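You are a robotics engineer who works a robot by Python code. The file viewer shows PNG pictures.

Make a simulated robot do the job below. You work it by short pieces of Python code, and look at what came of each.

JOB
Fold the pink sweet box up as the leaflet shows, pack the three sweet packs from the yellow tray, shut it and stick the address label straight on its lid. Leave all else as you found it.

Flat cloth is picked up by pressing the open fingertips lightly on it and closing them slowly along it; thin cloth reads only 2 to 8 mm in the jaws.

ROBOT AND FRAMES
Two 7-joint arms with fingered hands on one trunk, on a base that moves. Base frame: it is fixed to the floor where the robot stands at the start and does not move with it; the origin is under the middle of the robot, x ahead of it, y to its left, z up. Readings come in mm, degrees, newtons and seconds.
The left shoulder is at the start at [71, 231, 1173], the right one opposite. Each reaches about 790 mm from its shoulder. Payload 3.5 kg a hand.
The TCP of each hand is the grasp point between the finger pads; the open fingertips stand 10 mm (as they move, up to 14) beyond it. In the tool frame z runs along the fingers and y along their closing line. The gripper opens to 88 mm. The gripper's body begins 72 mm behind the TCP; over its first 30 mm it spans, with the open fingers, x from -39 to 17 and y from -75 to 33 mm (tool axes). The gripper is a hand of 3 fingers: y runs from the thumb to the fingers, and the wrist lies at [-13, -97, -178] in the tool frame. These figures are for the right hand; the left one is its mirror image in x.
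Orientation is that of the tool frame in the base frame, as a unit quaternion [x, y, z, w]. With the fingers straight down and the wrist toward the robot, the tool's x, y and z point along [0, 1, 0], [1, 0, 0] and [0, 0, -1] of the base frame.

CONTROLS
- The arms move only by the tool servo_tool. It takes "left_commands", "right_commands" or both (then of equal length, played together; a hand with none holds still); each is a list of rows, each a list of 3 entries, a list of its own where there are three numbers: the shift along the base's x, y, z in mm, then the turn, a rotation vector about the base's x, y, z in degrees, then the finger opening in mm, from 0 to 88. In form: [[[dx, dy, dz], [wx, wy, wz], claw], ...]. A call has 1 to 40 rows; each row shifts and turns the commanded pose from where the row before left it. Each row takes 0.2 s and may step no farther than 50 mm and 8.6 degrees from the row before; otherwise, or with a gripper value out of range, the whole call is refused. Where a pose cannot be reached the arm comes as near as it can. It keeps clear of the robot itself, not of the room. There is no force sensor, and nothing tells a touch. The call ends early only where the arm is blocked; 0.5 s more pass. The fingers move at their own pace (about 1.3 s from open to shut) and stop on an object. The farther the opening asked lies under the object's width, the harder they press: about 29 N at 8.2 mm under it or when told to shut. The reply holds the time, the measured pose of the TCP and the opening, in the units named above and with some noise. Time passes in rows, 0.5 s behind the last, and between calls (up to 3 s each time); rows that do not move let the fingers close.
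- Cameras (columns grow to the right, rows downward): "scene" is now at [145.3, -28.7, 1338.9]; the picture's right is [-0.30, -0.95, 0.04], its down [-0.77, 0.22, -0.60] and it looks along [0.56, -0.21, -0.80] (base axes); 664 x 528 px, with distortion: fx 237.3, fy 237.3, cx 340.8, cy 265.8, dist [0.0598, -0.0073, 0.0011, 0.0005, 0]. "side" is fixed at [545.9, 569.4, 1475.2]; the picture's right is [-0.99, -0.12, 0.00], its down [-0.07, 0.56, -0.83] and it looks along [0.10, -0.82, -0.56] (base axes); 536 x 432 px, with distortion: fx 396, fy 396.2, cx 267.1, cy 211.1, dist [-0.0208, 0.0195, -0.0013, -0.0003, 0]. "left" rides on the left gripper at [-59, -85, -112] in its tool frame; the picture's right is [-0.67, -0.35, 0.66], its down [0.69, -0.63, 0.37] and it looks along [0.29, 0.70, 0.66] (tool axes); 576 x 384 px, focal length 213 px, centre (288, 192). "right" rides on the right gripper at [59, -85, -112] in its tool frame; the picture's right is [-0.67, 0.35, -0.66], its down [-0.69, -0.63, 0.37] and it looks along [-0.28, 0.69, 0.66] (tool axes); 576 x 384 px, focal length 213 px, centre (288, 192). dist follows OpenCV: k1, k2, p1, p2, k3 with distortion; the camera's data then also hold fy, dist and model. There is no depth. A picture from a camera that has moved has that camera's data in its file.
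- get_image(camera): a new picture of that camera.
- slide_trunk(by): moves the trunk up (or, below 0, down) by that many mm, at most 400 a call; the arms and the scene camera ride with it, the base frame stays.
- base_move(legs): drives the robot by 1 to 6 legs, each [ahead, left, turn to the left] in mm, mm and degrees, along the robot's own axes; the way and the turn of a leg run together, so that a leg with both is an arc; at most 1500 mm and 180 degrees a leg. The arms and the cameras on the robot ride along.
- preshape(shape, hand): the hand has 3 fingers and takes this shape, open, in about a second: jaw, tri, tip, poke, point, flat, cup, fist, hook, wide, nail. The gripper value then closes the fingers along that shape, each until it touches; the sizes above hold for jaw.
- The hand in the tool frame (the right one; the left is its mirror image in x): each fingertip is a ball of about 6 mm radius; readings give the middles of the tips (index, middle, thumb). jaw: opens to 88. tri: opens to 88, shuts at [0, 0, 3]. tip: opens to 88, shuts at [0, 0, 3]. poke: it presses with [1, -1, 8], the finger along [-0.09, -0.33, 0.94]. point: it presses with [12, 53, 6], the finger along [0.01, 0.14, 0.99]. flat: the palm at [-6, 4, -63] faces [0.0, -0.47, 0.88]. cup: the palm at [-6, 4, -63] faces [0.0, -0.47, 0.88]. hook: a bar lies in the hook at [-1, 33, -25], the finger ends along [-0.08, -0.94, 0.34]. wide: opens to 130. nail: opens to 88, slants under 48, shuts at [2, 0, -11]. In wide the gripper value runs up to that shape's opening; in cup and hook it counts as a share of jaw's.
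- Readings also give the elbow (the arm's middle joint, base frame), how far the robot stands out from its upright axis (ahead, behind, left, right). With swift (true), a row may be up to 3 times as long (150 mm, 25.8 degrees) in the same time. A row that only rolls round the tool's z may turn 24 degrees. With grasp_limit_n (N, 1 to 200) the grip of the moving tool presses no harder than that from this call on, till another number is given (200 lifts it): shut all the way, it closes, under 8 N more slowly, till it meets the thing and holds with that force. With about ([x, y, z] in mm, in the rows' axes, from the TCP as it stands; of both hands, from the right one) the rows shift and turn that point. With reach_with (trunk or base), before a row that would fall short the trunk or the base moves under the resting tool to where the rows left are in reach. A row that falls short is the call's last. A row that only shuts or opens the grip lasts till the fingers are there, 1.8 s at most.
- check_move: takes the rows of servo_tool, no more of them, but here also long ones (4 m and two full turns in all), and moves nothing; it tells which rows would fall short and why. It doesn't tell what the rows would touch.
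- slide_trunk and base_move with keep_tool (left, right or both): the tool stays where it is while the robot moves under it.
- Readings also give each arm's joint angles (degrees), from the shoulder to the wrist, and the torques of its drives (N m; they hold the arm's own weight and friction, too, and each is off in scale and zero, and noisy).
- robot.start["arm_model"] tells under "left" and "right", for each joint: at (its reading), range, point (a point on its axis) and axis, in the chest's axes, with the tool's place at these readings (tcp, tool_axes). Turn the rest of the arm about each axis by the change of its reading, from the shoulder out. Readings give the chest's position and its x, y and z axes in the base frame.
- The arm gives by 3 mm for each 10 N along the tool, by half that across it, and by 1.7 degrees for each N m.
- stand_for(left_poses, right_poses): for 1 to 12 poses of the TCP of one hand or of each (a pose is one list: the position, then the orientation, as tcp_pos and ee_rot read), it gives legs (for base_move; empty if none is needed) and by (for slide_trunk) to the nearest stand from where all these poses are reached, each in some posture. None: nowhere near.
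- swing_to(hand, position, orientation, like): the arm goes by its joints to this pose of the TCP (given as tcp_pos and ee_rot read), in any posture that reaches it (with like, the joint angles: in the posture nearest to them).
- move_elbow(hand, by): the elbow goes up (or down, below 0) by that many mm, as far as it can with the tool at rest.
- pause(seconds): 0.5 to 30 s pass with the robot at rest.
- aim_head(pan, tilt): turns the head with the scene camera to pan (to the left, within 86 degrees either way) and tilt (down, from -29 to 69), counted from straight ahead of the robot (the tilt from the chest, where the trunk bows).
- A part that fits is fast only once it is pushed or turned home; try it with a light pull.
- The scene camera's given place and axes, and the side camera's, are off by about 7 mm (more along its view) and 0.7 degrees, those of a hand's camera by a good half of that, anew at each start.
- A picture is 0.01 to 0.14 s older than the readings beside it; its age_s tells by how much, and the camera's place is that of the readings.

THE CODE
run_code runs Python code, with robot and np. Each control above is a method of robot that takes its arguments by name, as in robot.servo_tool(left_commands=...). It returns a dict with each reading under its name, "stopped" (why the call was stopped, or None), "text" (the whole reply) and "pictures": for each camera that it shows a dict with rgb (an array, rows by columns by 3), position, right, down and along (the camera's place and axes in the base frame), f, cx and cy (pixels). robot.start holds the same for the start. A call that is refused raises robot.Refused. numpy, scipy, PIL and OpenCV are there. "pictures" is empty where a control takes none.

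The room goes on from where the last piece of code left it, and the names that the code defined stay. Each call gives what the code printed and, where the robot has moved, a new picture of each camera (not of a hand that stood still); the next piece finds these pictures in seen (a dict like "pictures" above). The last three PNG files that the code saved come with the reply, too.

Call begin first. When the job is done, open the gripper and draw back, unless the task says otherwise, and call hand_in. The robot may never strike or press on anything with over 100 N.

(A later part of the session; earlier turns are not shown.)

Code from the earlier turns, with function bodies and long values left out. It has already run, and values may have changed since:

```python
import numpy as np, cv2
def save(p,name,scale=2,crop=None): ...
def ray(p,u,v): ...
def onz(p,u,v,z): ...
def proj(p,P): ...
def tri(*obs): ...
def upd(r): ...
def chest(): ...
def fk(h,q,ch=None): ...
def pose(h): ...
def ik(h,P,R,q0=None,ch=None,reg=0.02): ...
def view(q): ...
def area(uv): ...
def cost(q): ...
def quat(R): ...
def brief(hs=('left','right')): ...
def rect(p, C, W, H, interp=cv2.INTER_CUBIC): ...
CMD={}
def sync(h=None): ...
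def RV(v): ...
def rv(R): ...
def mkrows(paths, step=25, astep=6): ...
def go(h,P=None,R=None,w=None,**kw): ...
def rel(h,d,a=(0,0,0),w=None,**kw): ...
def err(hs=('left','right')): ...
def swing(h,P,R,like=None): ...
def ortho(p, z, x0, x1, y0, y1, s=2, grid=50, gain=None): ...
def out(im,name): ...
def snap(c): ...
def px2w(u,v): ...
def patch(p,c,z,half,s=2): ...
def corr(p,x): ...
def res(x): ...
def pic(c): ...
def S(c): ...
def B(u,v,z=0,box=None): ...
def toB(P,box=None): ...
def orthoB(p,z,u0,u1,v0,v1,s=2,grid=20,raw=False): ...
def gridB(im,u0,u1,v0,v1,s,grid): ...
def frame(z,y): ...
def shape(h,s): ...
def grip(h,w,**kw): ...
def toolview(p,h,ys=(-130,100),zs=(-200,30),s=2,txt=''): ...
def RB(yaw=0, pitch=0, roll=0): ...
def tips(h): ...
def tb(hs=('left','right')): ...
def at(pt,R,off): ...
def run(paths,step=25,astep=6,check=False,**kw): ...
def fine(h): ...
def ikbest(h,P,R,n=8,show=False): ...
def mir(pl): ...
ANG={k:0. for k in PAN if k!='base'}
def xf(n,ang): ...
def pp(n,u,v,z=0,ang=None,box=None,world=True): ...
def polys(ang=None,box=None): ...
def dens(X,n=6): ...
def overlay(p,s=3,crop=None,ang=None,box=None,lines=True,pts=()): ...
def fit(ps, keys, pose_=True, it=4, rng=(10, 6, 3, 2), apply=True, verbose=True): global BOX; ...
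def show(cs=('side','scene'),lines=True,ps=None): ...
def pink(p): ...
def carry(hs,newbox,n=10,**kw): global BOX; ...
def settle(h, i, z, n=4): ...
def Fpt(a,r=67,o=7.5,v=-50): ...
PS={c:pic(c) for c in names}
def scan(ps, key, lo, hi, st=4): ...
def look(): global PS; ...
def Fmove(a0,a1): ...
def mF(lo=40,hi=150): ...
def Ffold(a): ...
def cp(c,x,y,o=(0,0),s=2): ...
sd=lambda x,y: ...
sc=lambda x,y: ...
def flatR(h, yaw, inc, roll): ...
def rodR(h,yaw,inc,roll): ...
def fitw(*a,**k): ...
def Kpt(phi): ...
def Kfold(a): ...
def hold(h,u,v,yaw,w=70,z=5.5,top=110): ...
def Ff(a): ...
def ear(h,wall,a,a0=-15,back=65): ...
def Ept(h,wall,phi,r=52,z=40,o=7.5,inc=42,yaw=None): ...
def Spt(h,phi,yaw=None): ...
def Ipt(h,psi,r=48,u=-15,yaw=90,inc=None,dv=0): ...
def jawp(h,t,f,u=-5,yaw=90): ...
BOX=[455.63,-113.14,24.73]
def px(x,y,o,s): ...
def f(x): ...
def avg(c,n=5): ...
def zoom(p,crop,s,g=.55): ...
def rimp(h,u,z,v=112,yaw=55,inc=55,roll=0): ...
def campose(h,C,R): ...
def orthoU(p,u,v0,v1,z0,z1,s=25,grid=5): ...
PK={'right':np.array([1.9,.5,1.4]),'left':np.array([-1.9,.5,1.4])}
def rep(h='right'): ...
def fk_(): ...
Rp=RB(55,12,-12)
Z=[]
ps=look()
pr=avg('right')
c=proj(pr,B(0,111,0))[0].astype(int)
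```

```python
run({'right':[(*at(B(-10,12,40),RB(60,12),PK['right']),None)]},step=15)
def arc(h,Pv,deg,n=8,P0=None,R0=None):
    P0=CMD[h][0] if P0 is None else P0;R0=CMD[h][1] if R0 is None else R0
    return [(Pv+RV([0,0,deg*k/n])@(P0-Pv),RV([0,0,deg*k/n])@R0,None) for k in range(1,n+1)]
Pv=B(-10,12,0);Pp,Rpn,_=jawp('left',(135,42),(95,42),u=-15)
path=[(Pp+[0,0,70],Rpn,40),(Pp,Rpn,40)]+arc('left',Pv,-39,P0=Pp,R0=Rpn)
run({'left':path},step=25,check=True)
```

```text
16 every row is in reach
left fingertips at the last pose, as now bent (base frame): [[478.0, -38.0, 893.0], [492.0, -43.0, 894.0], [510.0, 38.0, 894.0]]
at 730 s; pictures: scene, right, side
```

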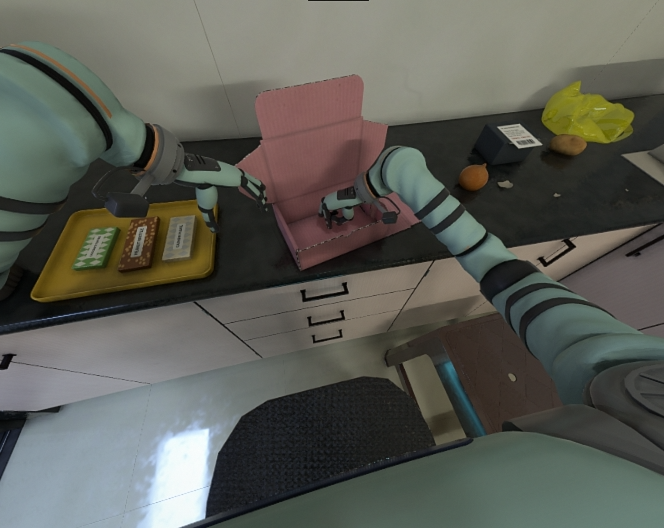

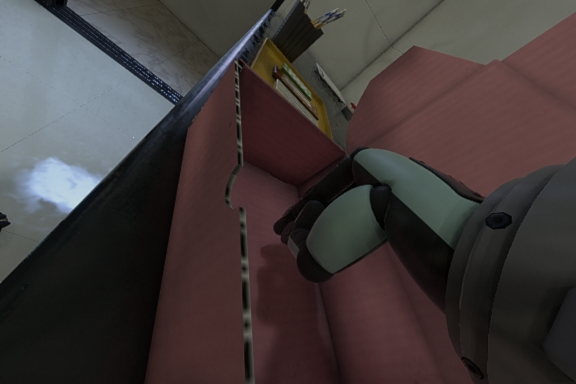

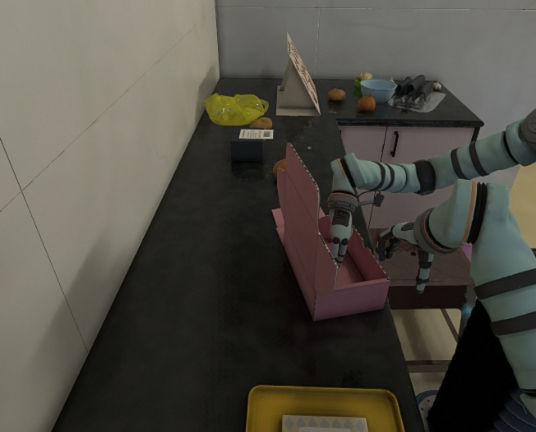

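```python
run({'right':[(*at(B(-10,12,18),RB(68,3),PK['right']),None)]},step=10);fine('right');rel('right',[0,0,-12.5],step=3);rep()
run({'left':[(Pp+[0,0,70],Rpn,40)]},step=20);fine('left');o=CMD['left'][0]-Pp-[0,0,70];go('left',Pp+o,step=10)
grip('left',0,grasp_limit_n=10);upd(robot.pause(seconds=.5));tb()
Pv=tips('right')[0]
run({'left':arc('left',Pv,-39,13),'right':arc('right',Pv,-39,13)},step=10,astep=3)
c=Pv[:2]+(RV([0,0,-39])@(np.array([BOX[0],BOX[1],Pv[2]])-Pv))[:2];BOX=[c[0],c[1],BOX[2]-39]
ps=look();fitw(ps,['F','K'],pose_=True);show(('side','scene','left'),ps=PS);tb()
```

```text
right tip [-12.   10.2   7.8] dev [-1.5 -0.1  2.8] wl 71.8 wr 0.0
left tipsB [[-22.6, 107.5, 39.5], [-9.0, 107.3, 40.2], [-17.7, 124.9, 41.0]] dev [-2.8  2.5 -1.5] [-0.1  0.1 -0.3] w 7.3 q [ 54.  26. -34.  97.  93. -95.  10.] elb [213. 282. 973.]
right tipsB [[-12.4, 11.3, 6.3], [-5.3, 2.7, 48.0], [-17.0, 8.3, 42.4]] dev [-1.7 -0.3  1.7] [ 0.1 -0.4  0.2] w 0.0 q [ 50.  32. -28.  86. 103. -94. -16.] elb [ 254. -383.  967.]
fit [ 510.8 -118.8   -1.8] {'F': np.float64(84.8), 'K': np.float64(85.0)} n 623 med 0.66
left tipsB [[-27.4, 106.7, 42.0], [-12.8, 104.4, 43.2], [-18.2, 122.8, 43.4]] dev [-1.8 -0.3  0.4] [-0.5  0.4  0.1] w 7.0 q [  75.   14.  -31.   46.  119. -114.  -41.] elb [ 272.  194. 1048.]
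right tipsB [[-43.7, 14.9, 6.7], [-39.9, 4.1, 49.2], [-49.5, 13.7, 43.9]] dev [-0.1 -1.5  2.9] [ 0.  -0.1  0. ] w 0.0 q [ 42.  32. -29. 104.  70. -87.  30.] elb [ 225. -396.  943.]
at 743 s; pictures: scene, right, left, side, a.png, b.png, c.png
```

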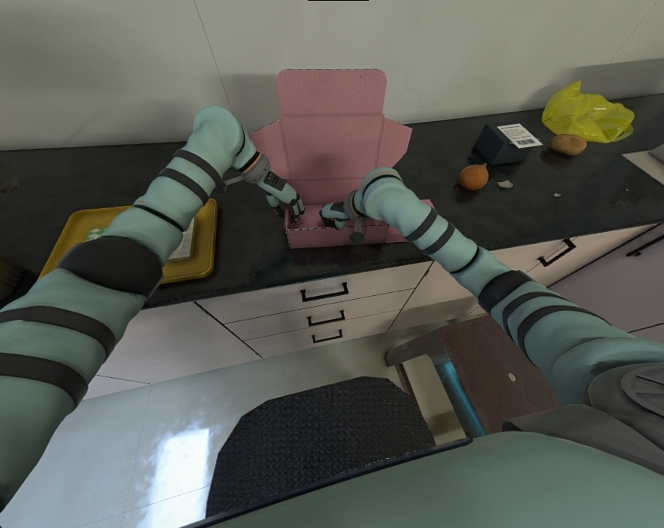

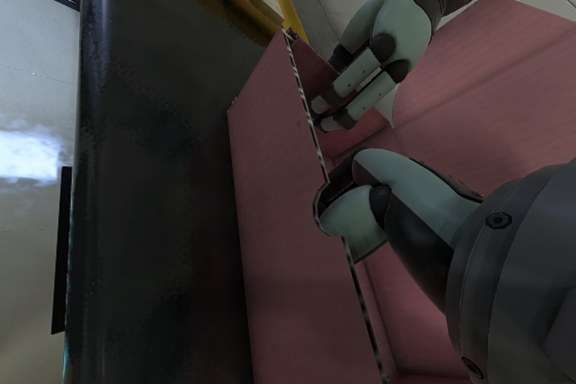

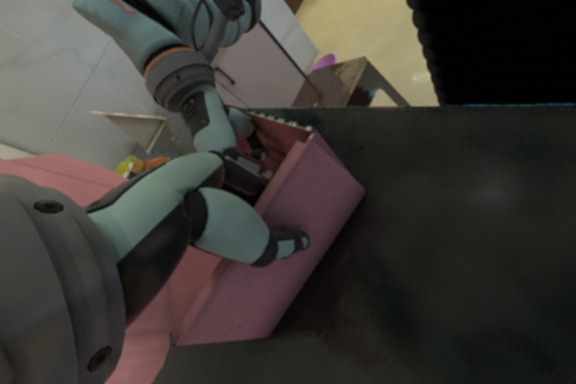

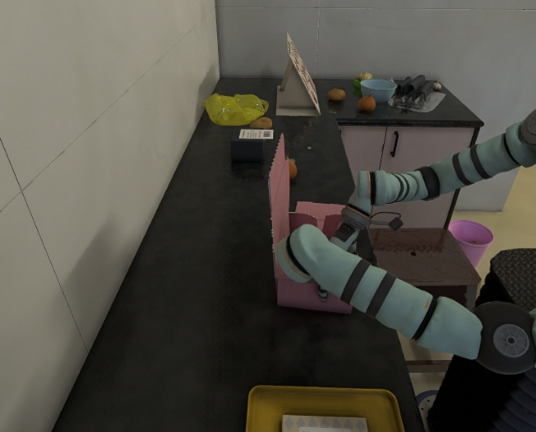

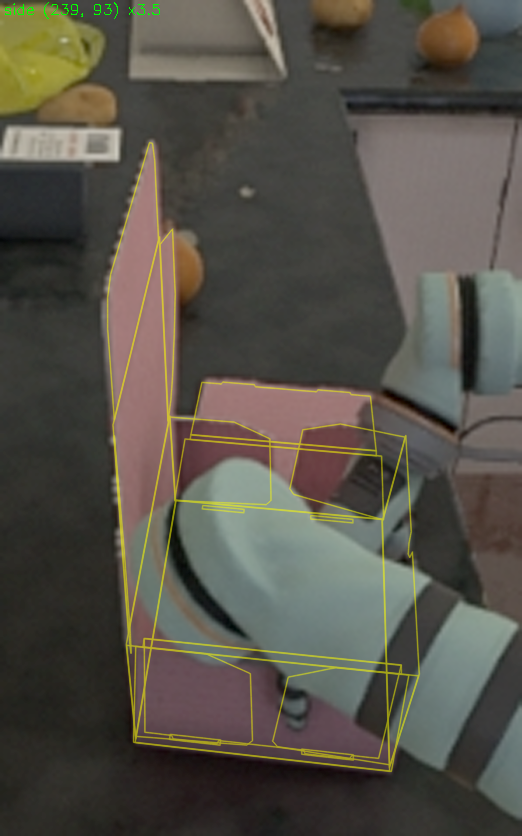

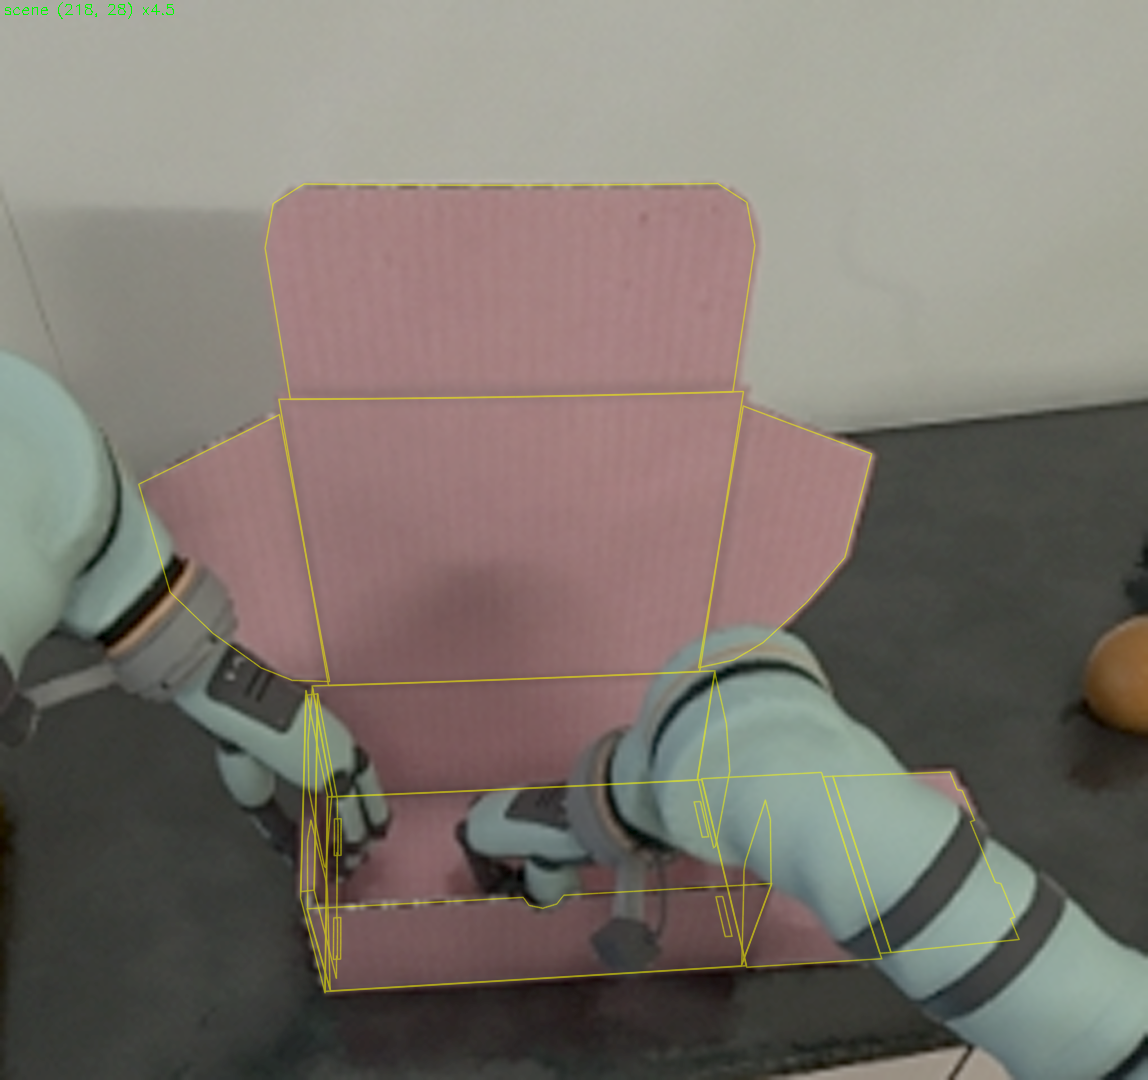

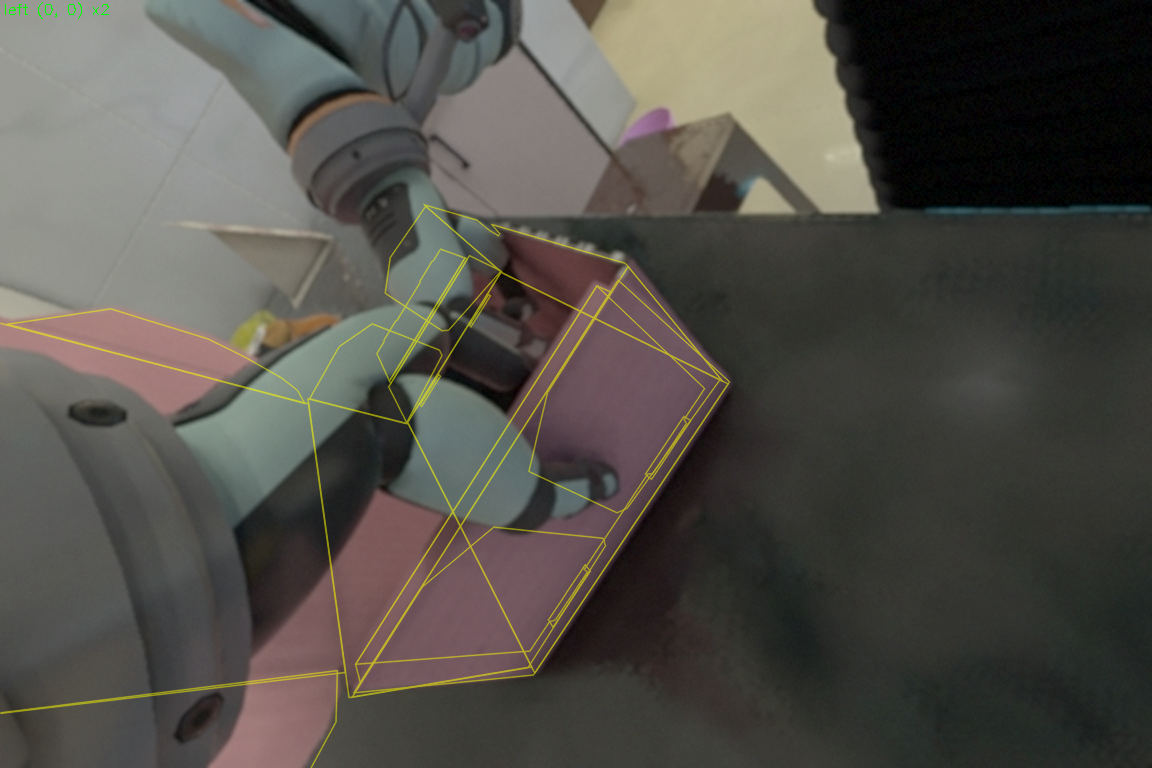

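```python
run({'right':[(CMD['right'][0]+[4,0,10],None,None),(B(-10,10,45),RB(70,0),None)]},step=6)
grip('left',30);upd(robot.pause(seconds=.5))
ps=look();fitw(ps,['F','K','Wl'],pose_=True)
pr=avg('right');c=proj(pr,B(0,111,0))[0].astype(int);out(zoom(pr,(c[0]-90,c[1]-80,c[0]+70,c[1]+70),7),'a.png');out(zoom(avg('left'),(260,110,370,200),10),'b.png');tb()
```

```text
fit [ 488.4 -120.   -13.5] {'F': np.float64(86.0), 'K': np.float64(84.5), 'Wl': np.float64(10.5)} n 644 med 0.5
left tipsB [[-26.6, 94.4, 42.4], [-11.7, 93.2, 42.2], [-16.9, 135.1, 42.7]] dev [-1.1 -1.5  0.4] [-0.4  0.3 -0.1] w 30.8 q [  75.   15.  -31.   47.  119. -114.  -40.] elb [ 276.  193. 1050.]
right tipsB [[8.1, 13.8, 43.9], [16.4, 8.7, 86.3], [3.2, 11.6, 81.0]] dev [-0.2 -1.   1.7] [ 0.  -0.4 -0.1] w 0.0 q [ 54.  34. -28.  90.  93. -92.   6.] elb [ 265. -388.  989.]
at 748 s; pictures: scene, right, left, side, a.png, b.png
```

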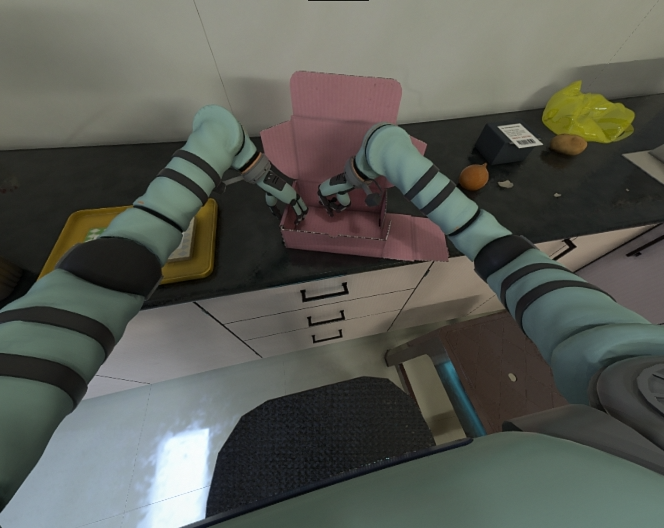

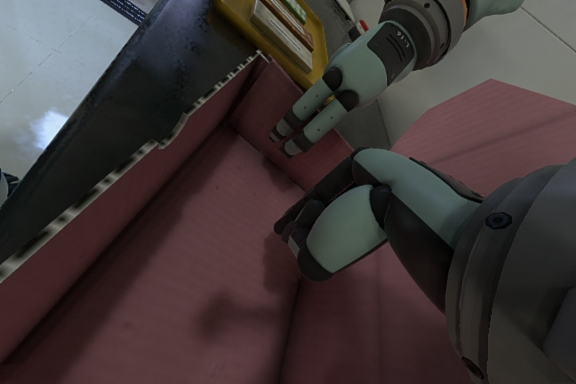

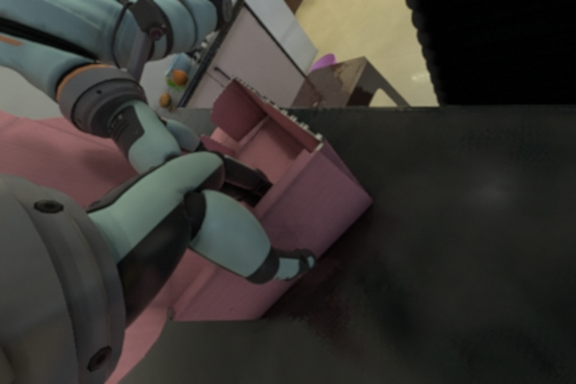

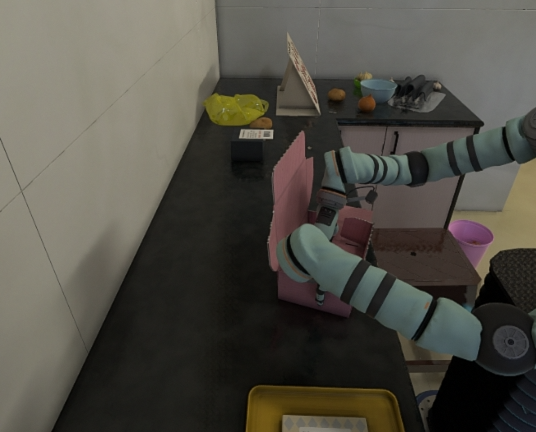

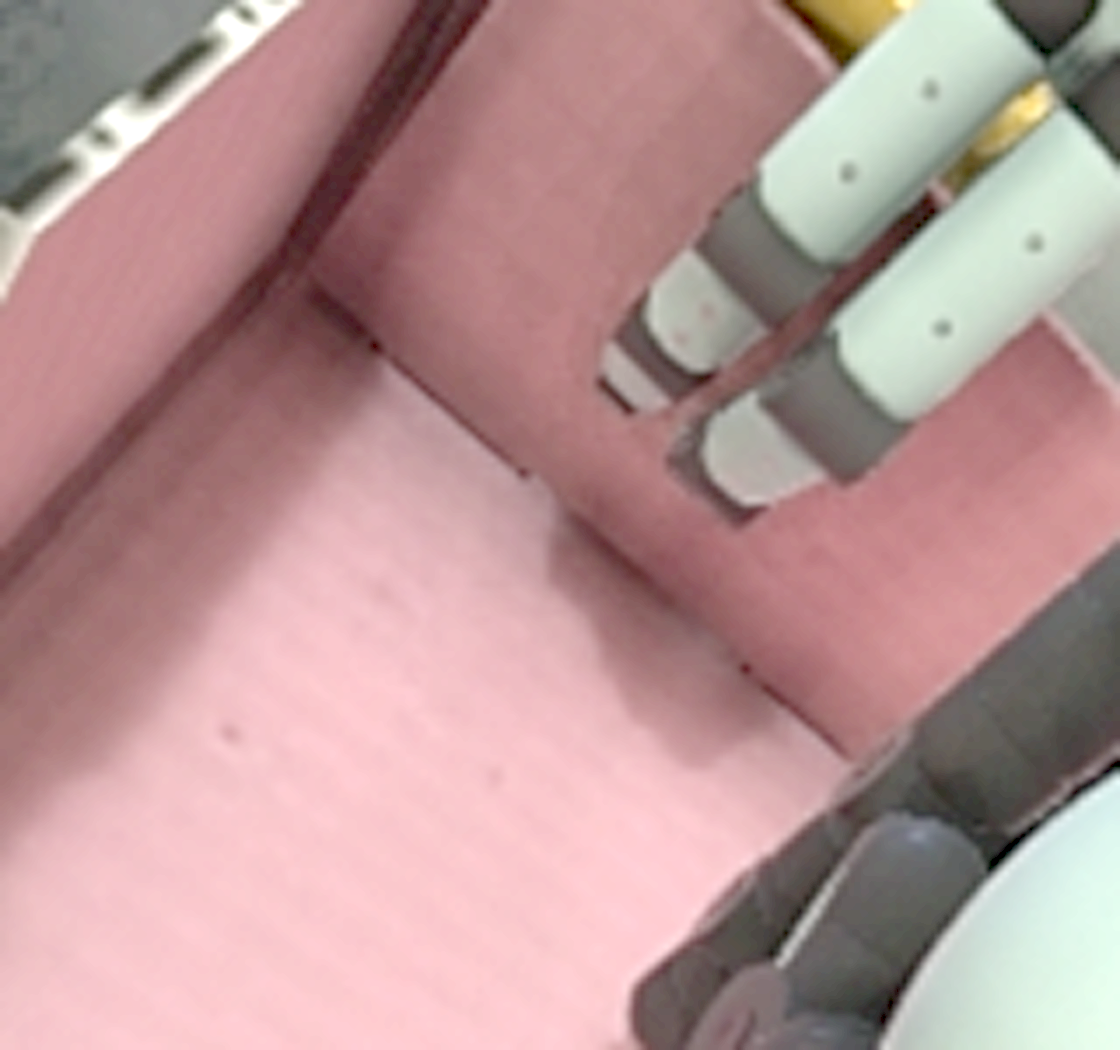

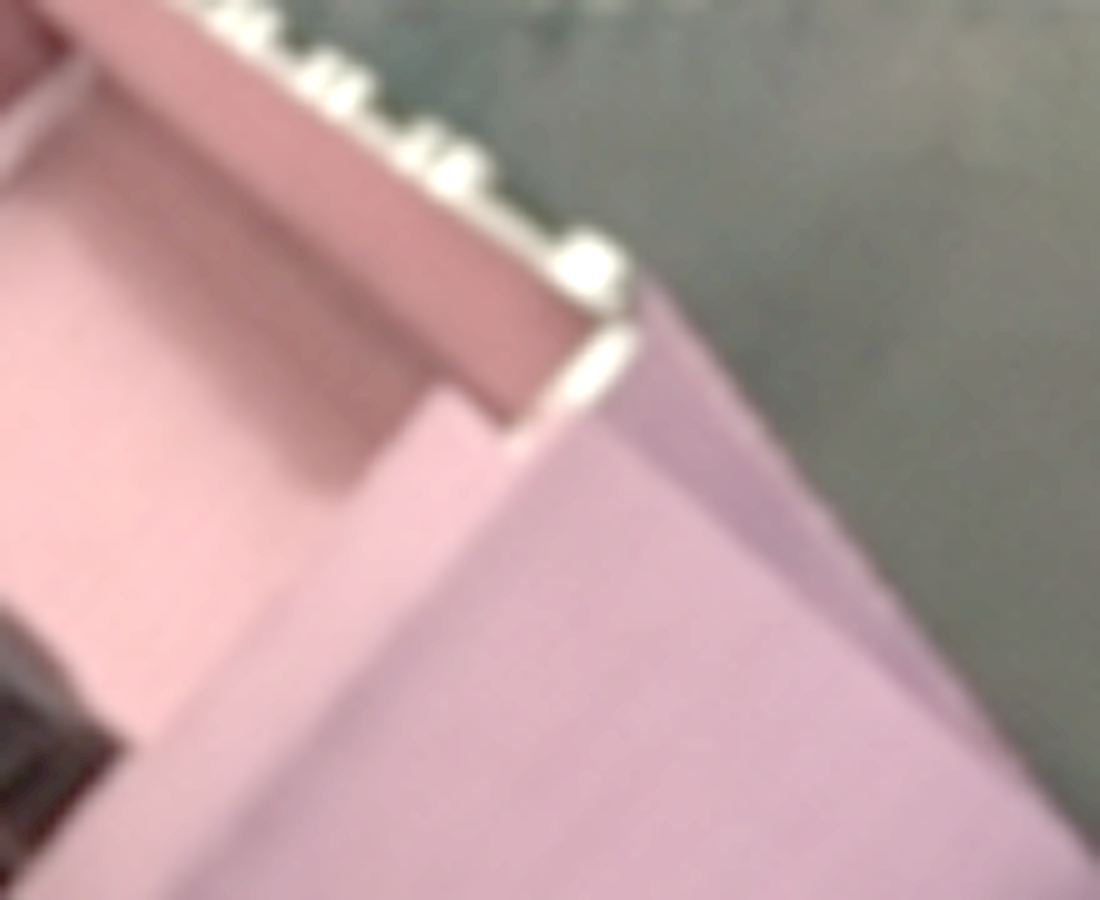

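```python
run({'right':[(B(-5,5,120),None,None),(B(-40,-60,170),RB(55,5),None)]},step=20)
grip('left',0,grasp_limit_n=12);upd(robot.pause(seconds=.5))
def movebox(h,x,y,yaw,step=5,fitk=('F','K')):
    global BOX
    C=np.array([BOX[0],BOX[1],0]);d=np.array([x-BOX[0],y-BOX[1],0]);a=yaw-BOX[2];n=max(2,int(max(np.linalg.norm(d)/8,abs(a)/2)))
    P0,R0=CMD[h][0],CMD[h][1]
    run({h:[(C+d*k/n+RV([0,0,a*k/n])@(P0-C),RV([0,0,a*k/n])@R0,None) for k in range(1,n+1)]},step=step,astep=2)
    BOX=[x,y,yaw];ps=look();fitw(ps,list(fitk),pose_=True)
movebox('left',463,-112,-18.5)
show(('side','scene'),ps=PS);tb()
```

```text
fit [ 475.8 -111.8  -12. ] {'F': np.float64(87.4), 'K': np.float64(84.4)} n 851 med 0.65
left tipsB [[-25.3, 106.4, 42.0], [-12.2, 105.6, 41.3], [-18.3, 123.4, 41.6]] dev [-1.7 -0.5  0. ] [-0.1  0.5 -0.1] w 5.4 q [  73.   16.  -32.   51.  123. -119.  -40.] elb [ 270.  208. 1041.]
right tipsB [[-28.7, -64.1, 170.0], [-25.9, -75.4, 212.0], [-35.9, -66.2, 206.7]] dev [-0.4 -1.1  2.8] [-0.1 -0.1  0. ] w 0.0 q [  54.   55.  -23.  122.   95. -100.   55.] elb [ 245. -477. 1054.]
at 755 s; pictures: scene, right, left, side, a.png, b.png
```

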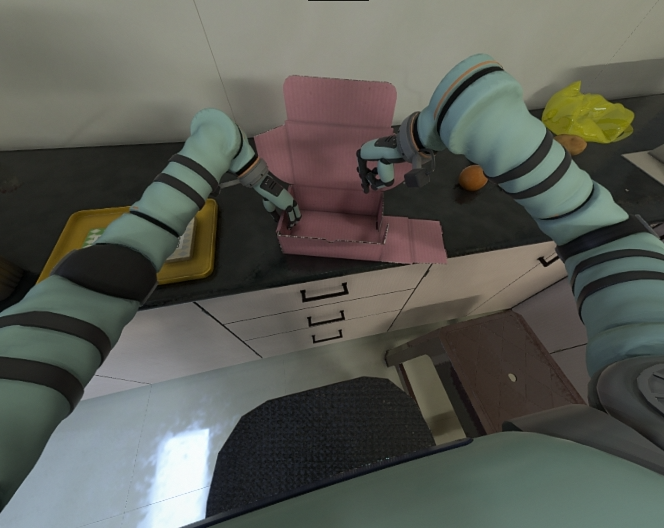

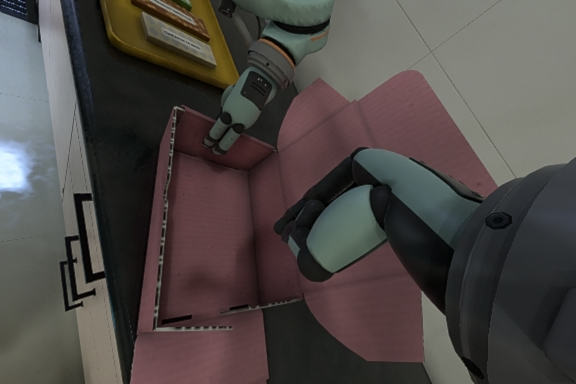

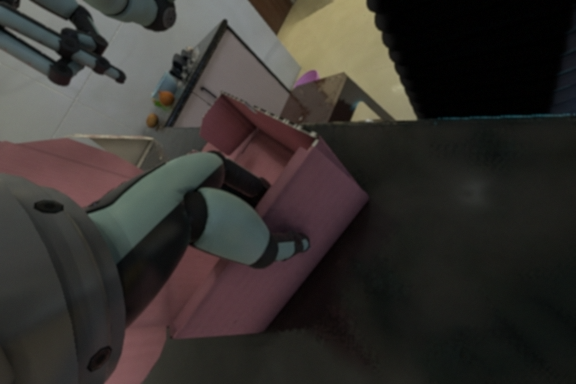

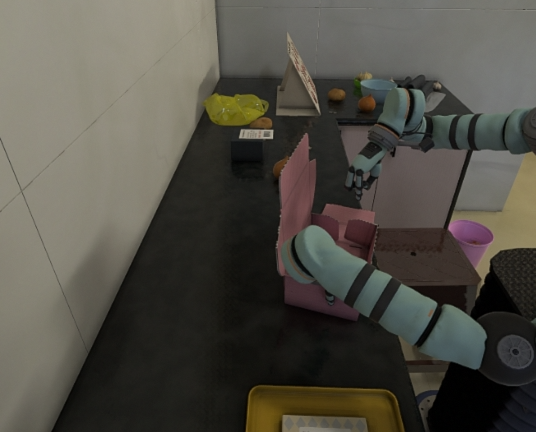

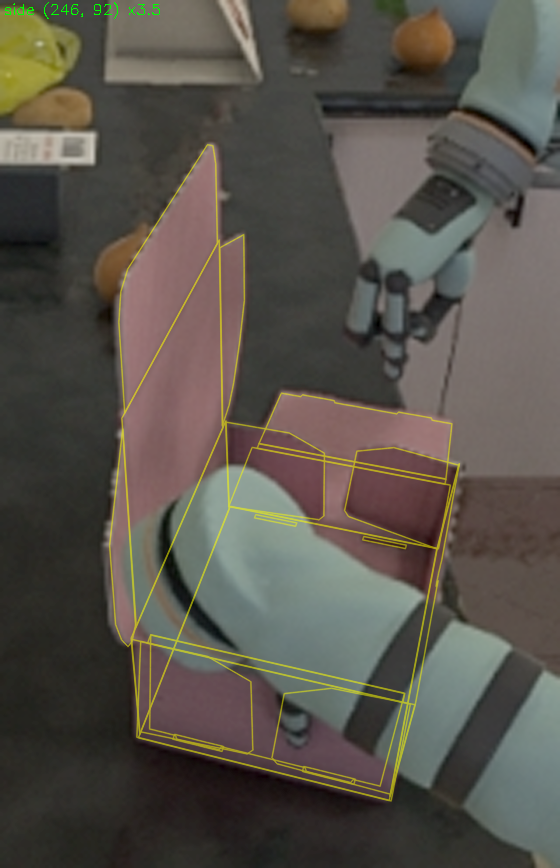

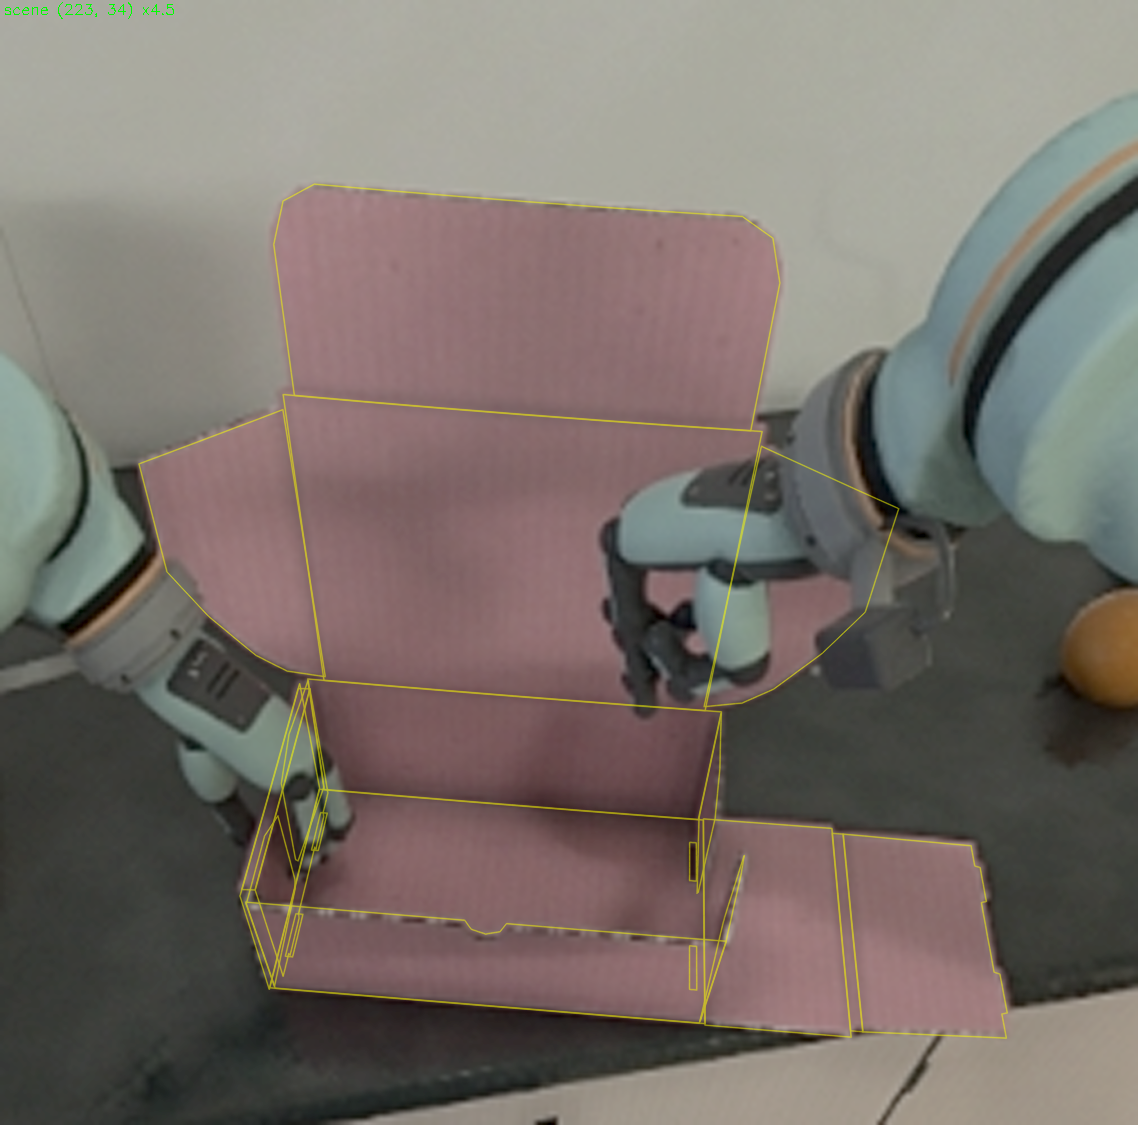

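```python
rel('left',[-20,2,0],step=4);BOX[0]-=20;ps=look();fitw(ps,['F','K'],pose_=True)
rel('left',[13,0,0],step=3);BOX[2]-=4;ps=look();fitw(ps,['F','K'],pose_=True)
def edgex(y): return np.interp(y,[-590,-356,-23,111],[395,376,349,338])
def ovh(u,v): P=B(u,v,0);return round(edgex(P[1])-P[0],1)
print([ovh(*q) for q in [(-68.5,-278.5),(-50,-248),(0,-278),(-75,-118)]])
show(('side','scene'),ps=PS);tb()
```

```text
fit [ 459.7 -110.1  -10.1] {'F': np.float64(87.4), 'K': np.float64(84.4)} n 797 med 0.64
fit [ 464.1 -109.8  -14.1] {'F': np.float64(85.7), 'K': np.float64(84.5)} n 847 med 0.6
[np.float64(47.0), np.float64(19.6), np.float64(-18.2), np.float64(1.3)]
left tipsB [[-25.8, 105.8, 41.1], [-11.5, 106.2, 42.6], [-17.5, 122.6, 42.1]] dev [-1.6 -1.2 -0.6] [-0.2  0.7 -0.2] w 5.9 q [  71.   17.  -32.   55.  124. -119.  -38.] elb [ 266.  217. 1036.]
right tipsB [[-14.2, -64.1, 169.9], [-10.9, -75.2, 211.9], [-21.2, -66.5, 206.7]] dev [-0.2 -1.   2.7] [-0.1  0.   0. ] w 0.0 q [  54.   55.  -23.  122.   95. -100.   55.] elb [ 245. -477. 1054.]
at 758 s; pictures: scene, left, side, a.png, b.png
```

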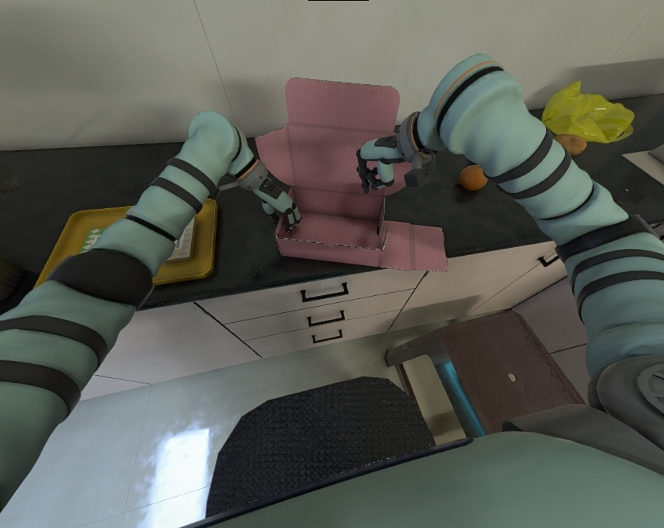

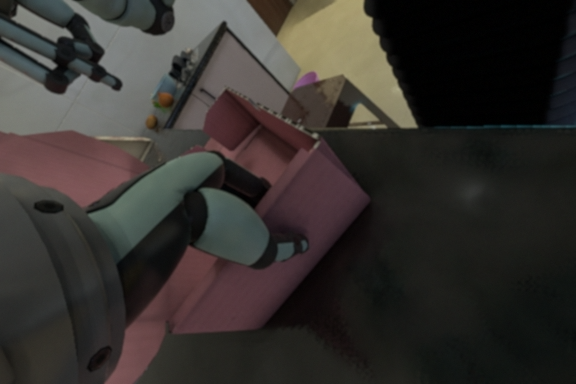

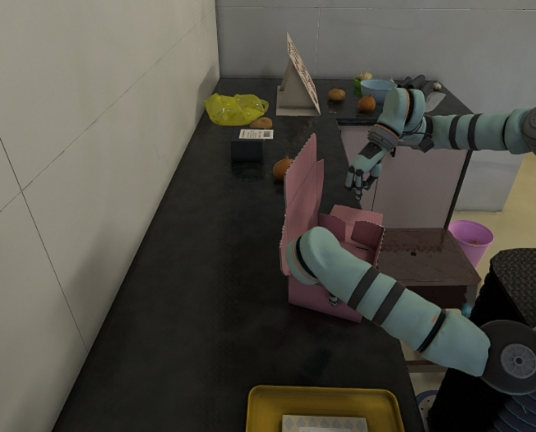

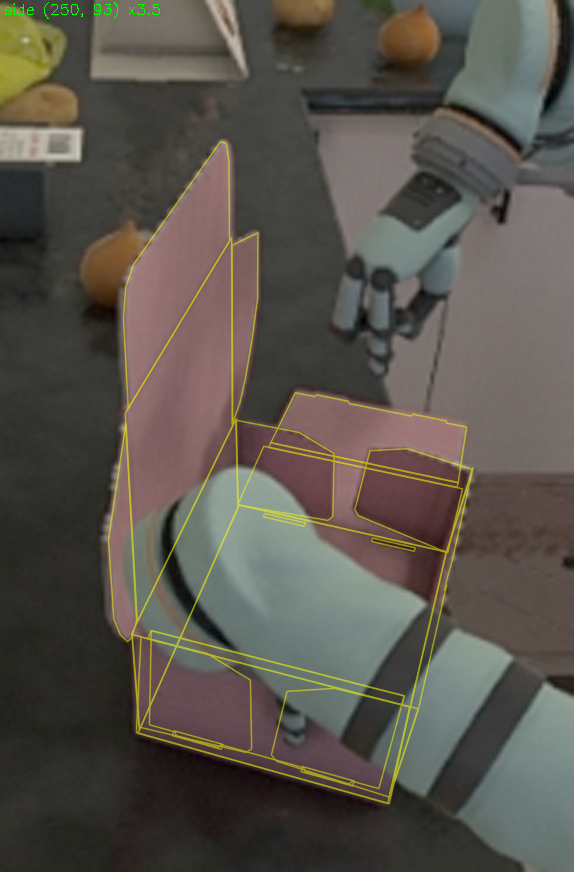

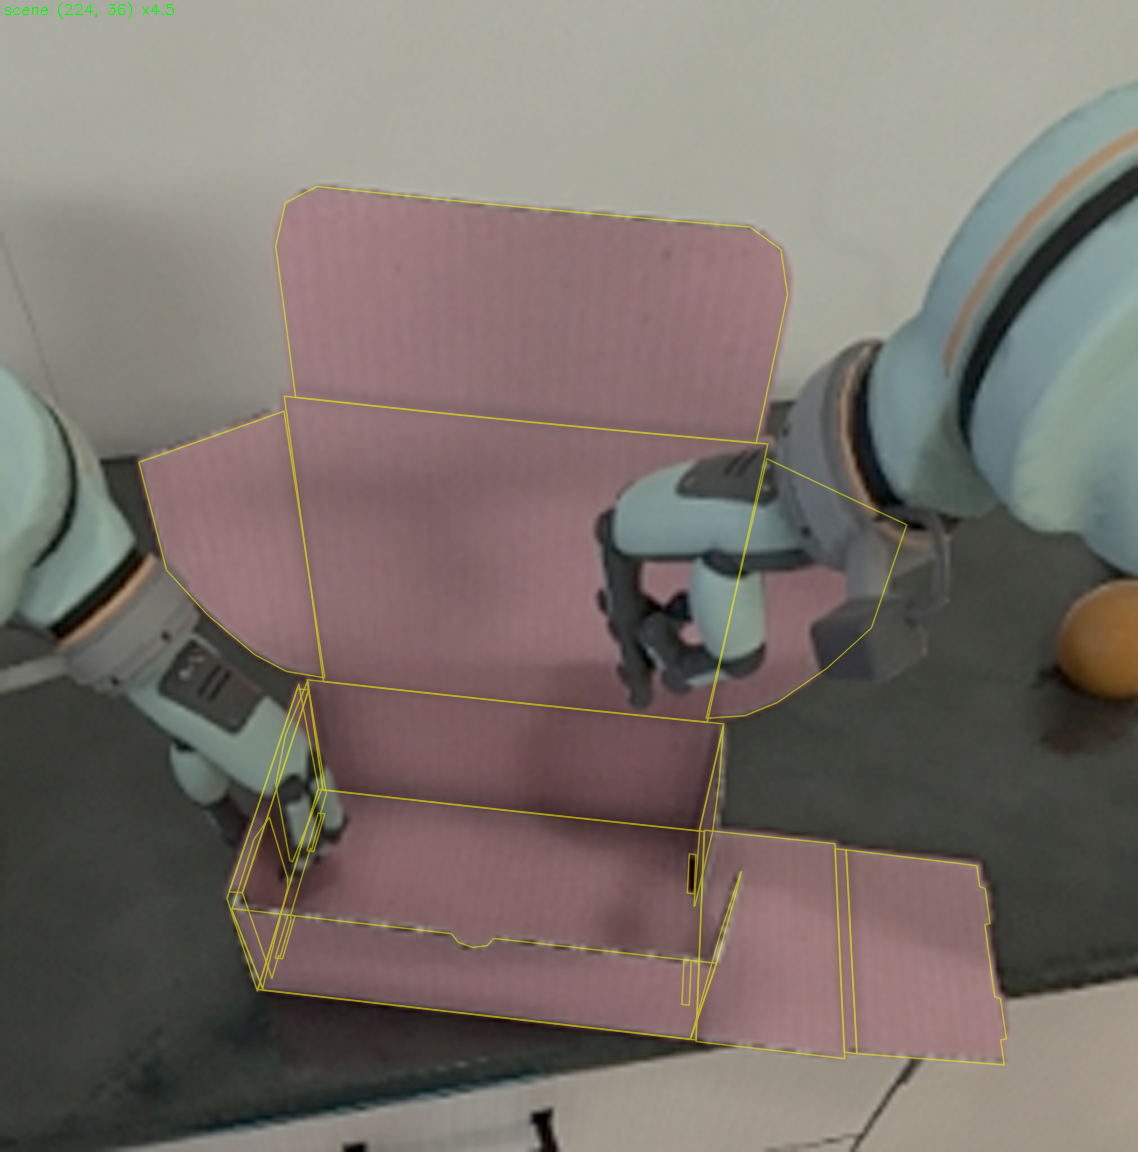

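```python
rel('left',[-22,2,0],step=4);rel('left',[11,0,0],step=3);BOX[0]-=11;ps=look();fitw(ps,['F','K'],pose_=True)
print([ovh(*q) for q in [(-68.5,-278.5),(-50,-248),(0,-278),(-75,-118)]])
Re=RB(60,15)
def earp(a,r=46,z=54):
    a=np.radians(a-90);return (*at(B(-79+r*np.cos(a)+8*np.sin(a),-115+r*np.sin(a)-8*np.cos(a),z),Re,PK['right']),None)
run({'right':[(*at(B(-38,-150,130),Re,PK['right']),None),earp(62)]},step=15);fine('right')
run({'right':[earp(a) for a in (75,90,105,118,128)]},step=5);upd(robot.pause(seconds=.5))
run({'right':[earp(a) for a in (110,90,75)]+[(*at(B(-38,-150,120),Re,PK['right']),None)]},step=8)
ANG['fer']=89;ps=look();fitw(ps,['F','K'],pose_=True);show(('side','scene','right'),ps=PS);tb()
```

```text
fit [ 450.8 -108.2  -15.9] {'F': np.float64(86.4), 'K': np.float64(84.6)} n 782 med 0.69
[np.float64(67.6), np.float64(39.5), np.float64(3.1), np.float64(17.1)]
fit [ 445.7 -108.3  -18.2] {'F': np.float64(86.9), 'K': np.float64(84.4)} n 910 med 0.56
left tipsB [[-27.8, 106.4, 40.9], [-12.3, 106.5, 42.0], [-18.9, 122.3, 41.2]] dev [-2.7 -2.6 -0.8] [-0.   0.5 -0.1] w 5.6 q [  69.   19.  -33.   60.  124. -119.  -35.] elb [ 265.  227. 1027.]
right tipsB [[-30.4, -149.2, 120.8], [-28.6, -166.2, 159.8], [-39.5, -157.9, 154.9]] dev [-3.1  0.6  1.2] [-0.1 -0.1  0.1] w 0.0 q [ 16.  56.   3. 137.  89. -83.  32.] elb [ 106. -530.  978.]
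at 772 s; pictures: scene, right, left, side, a.png, b.png, c.png
```

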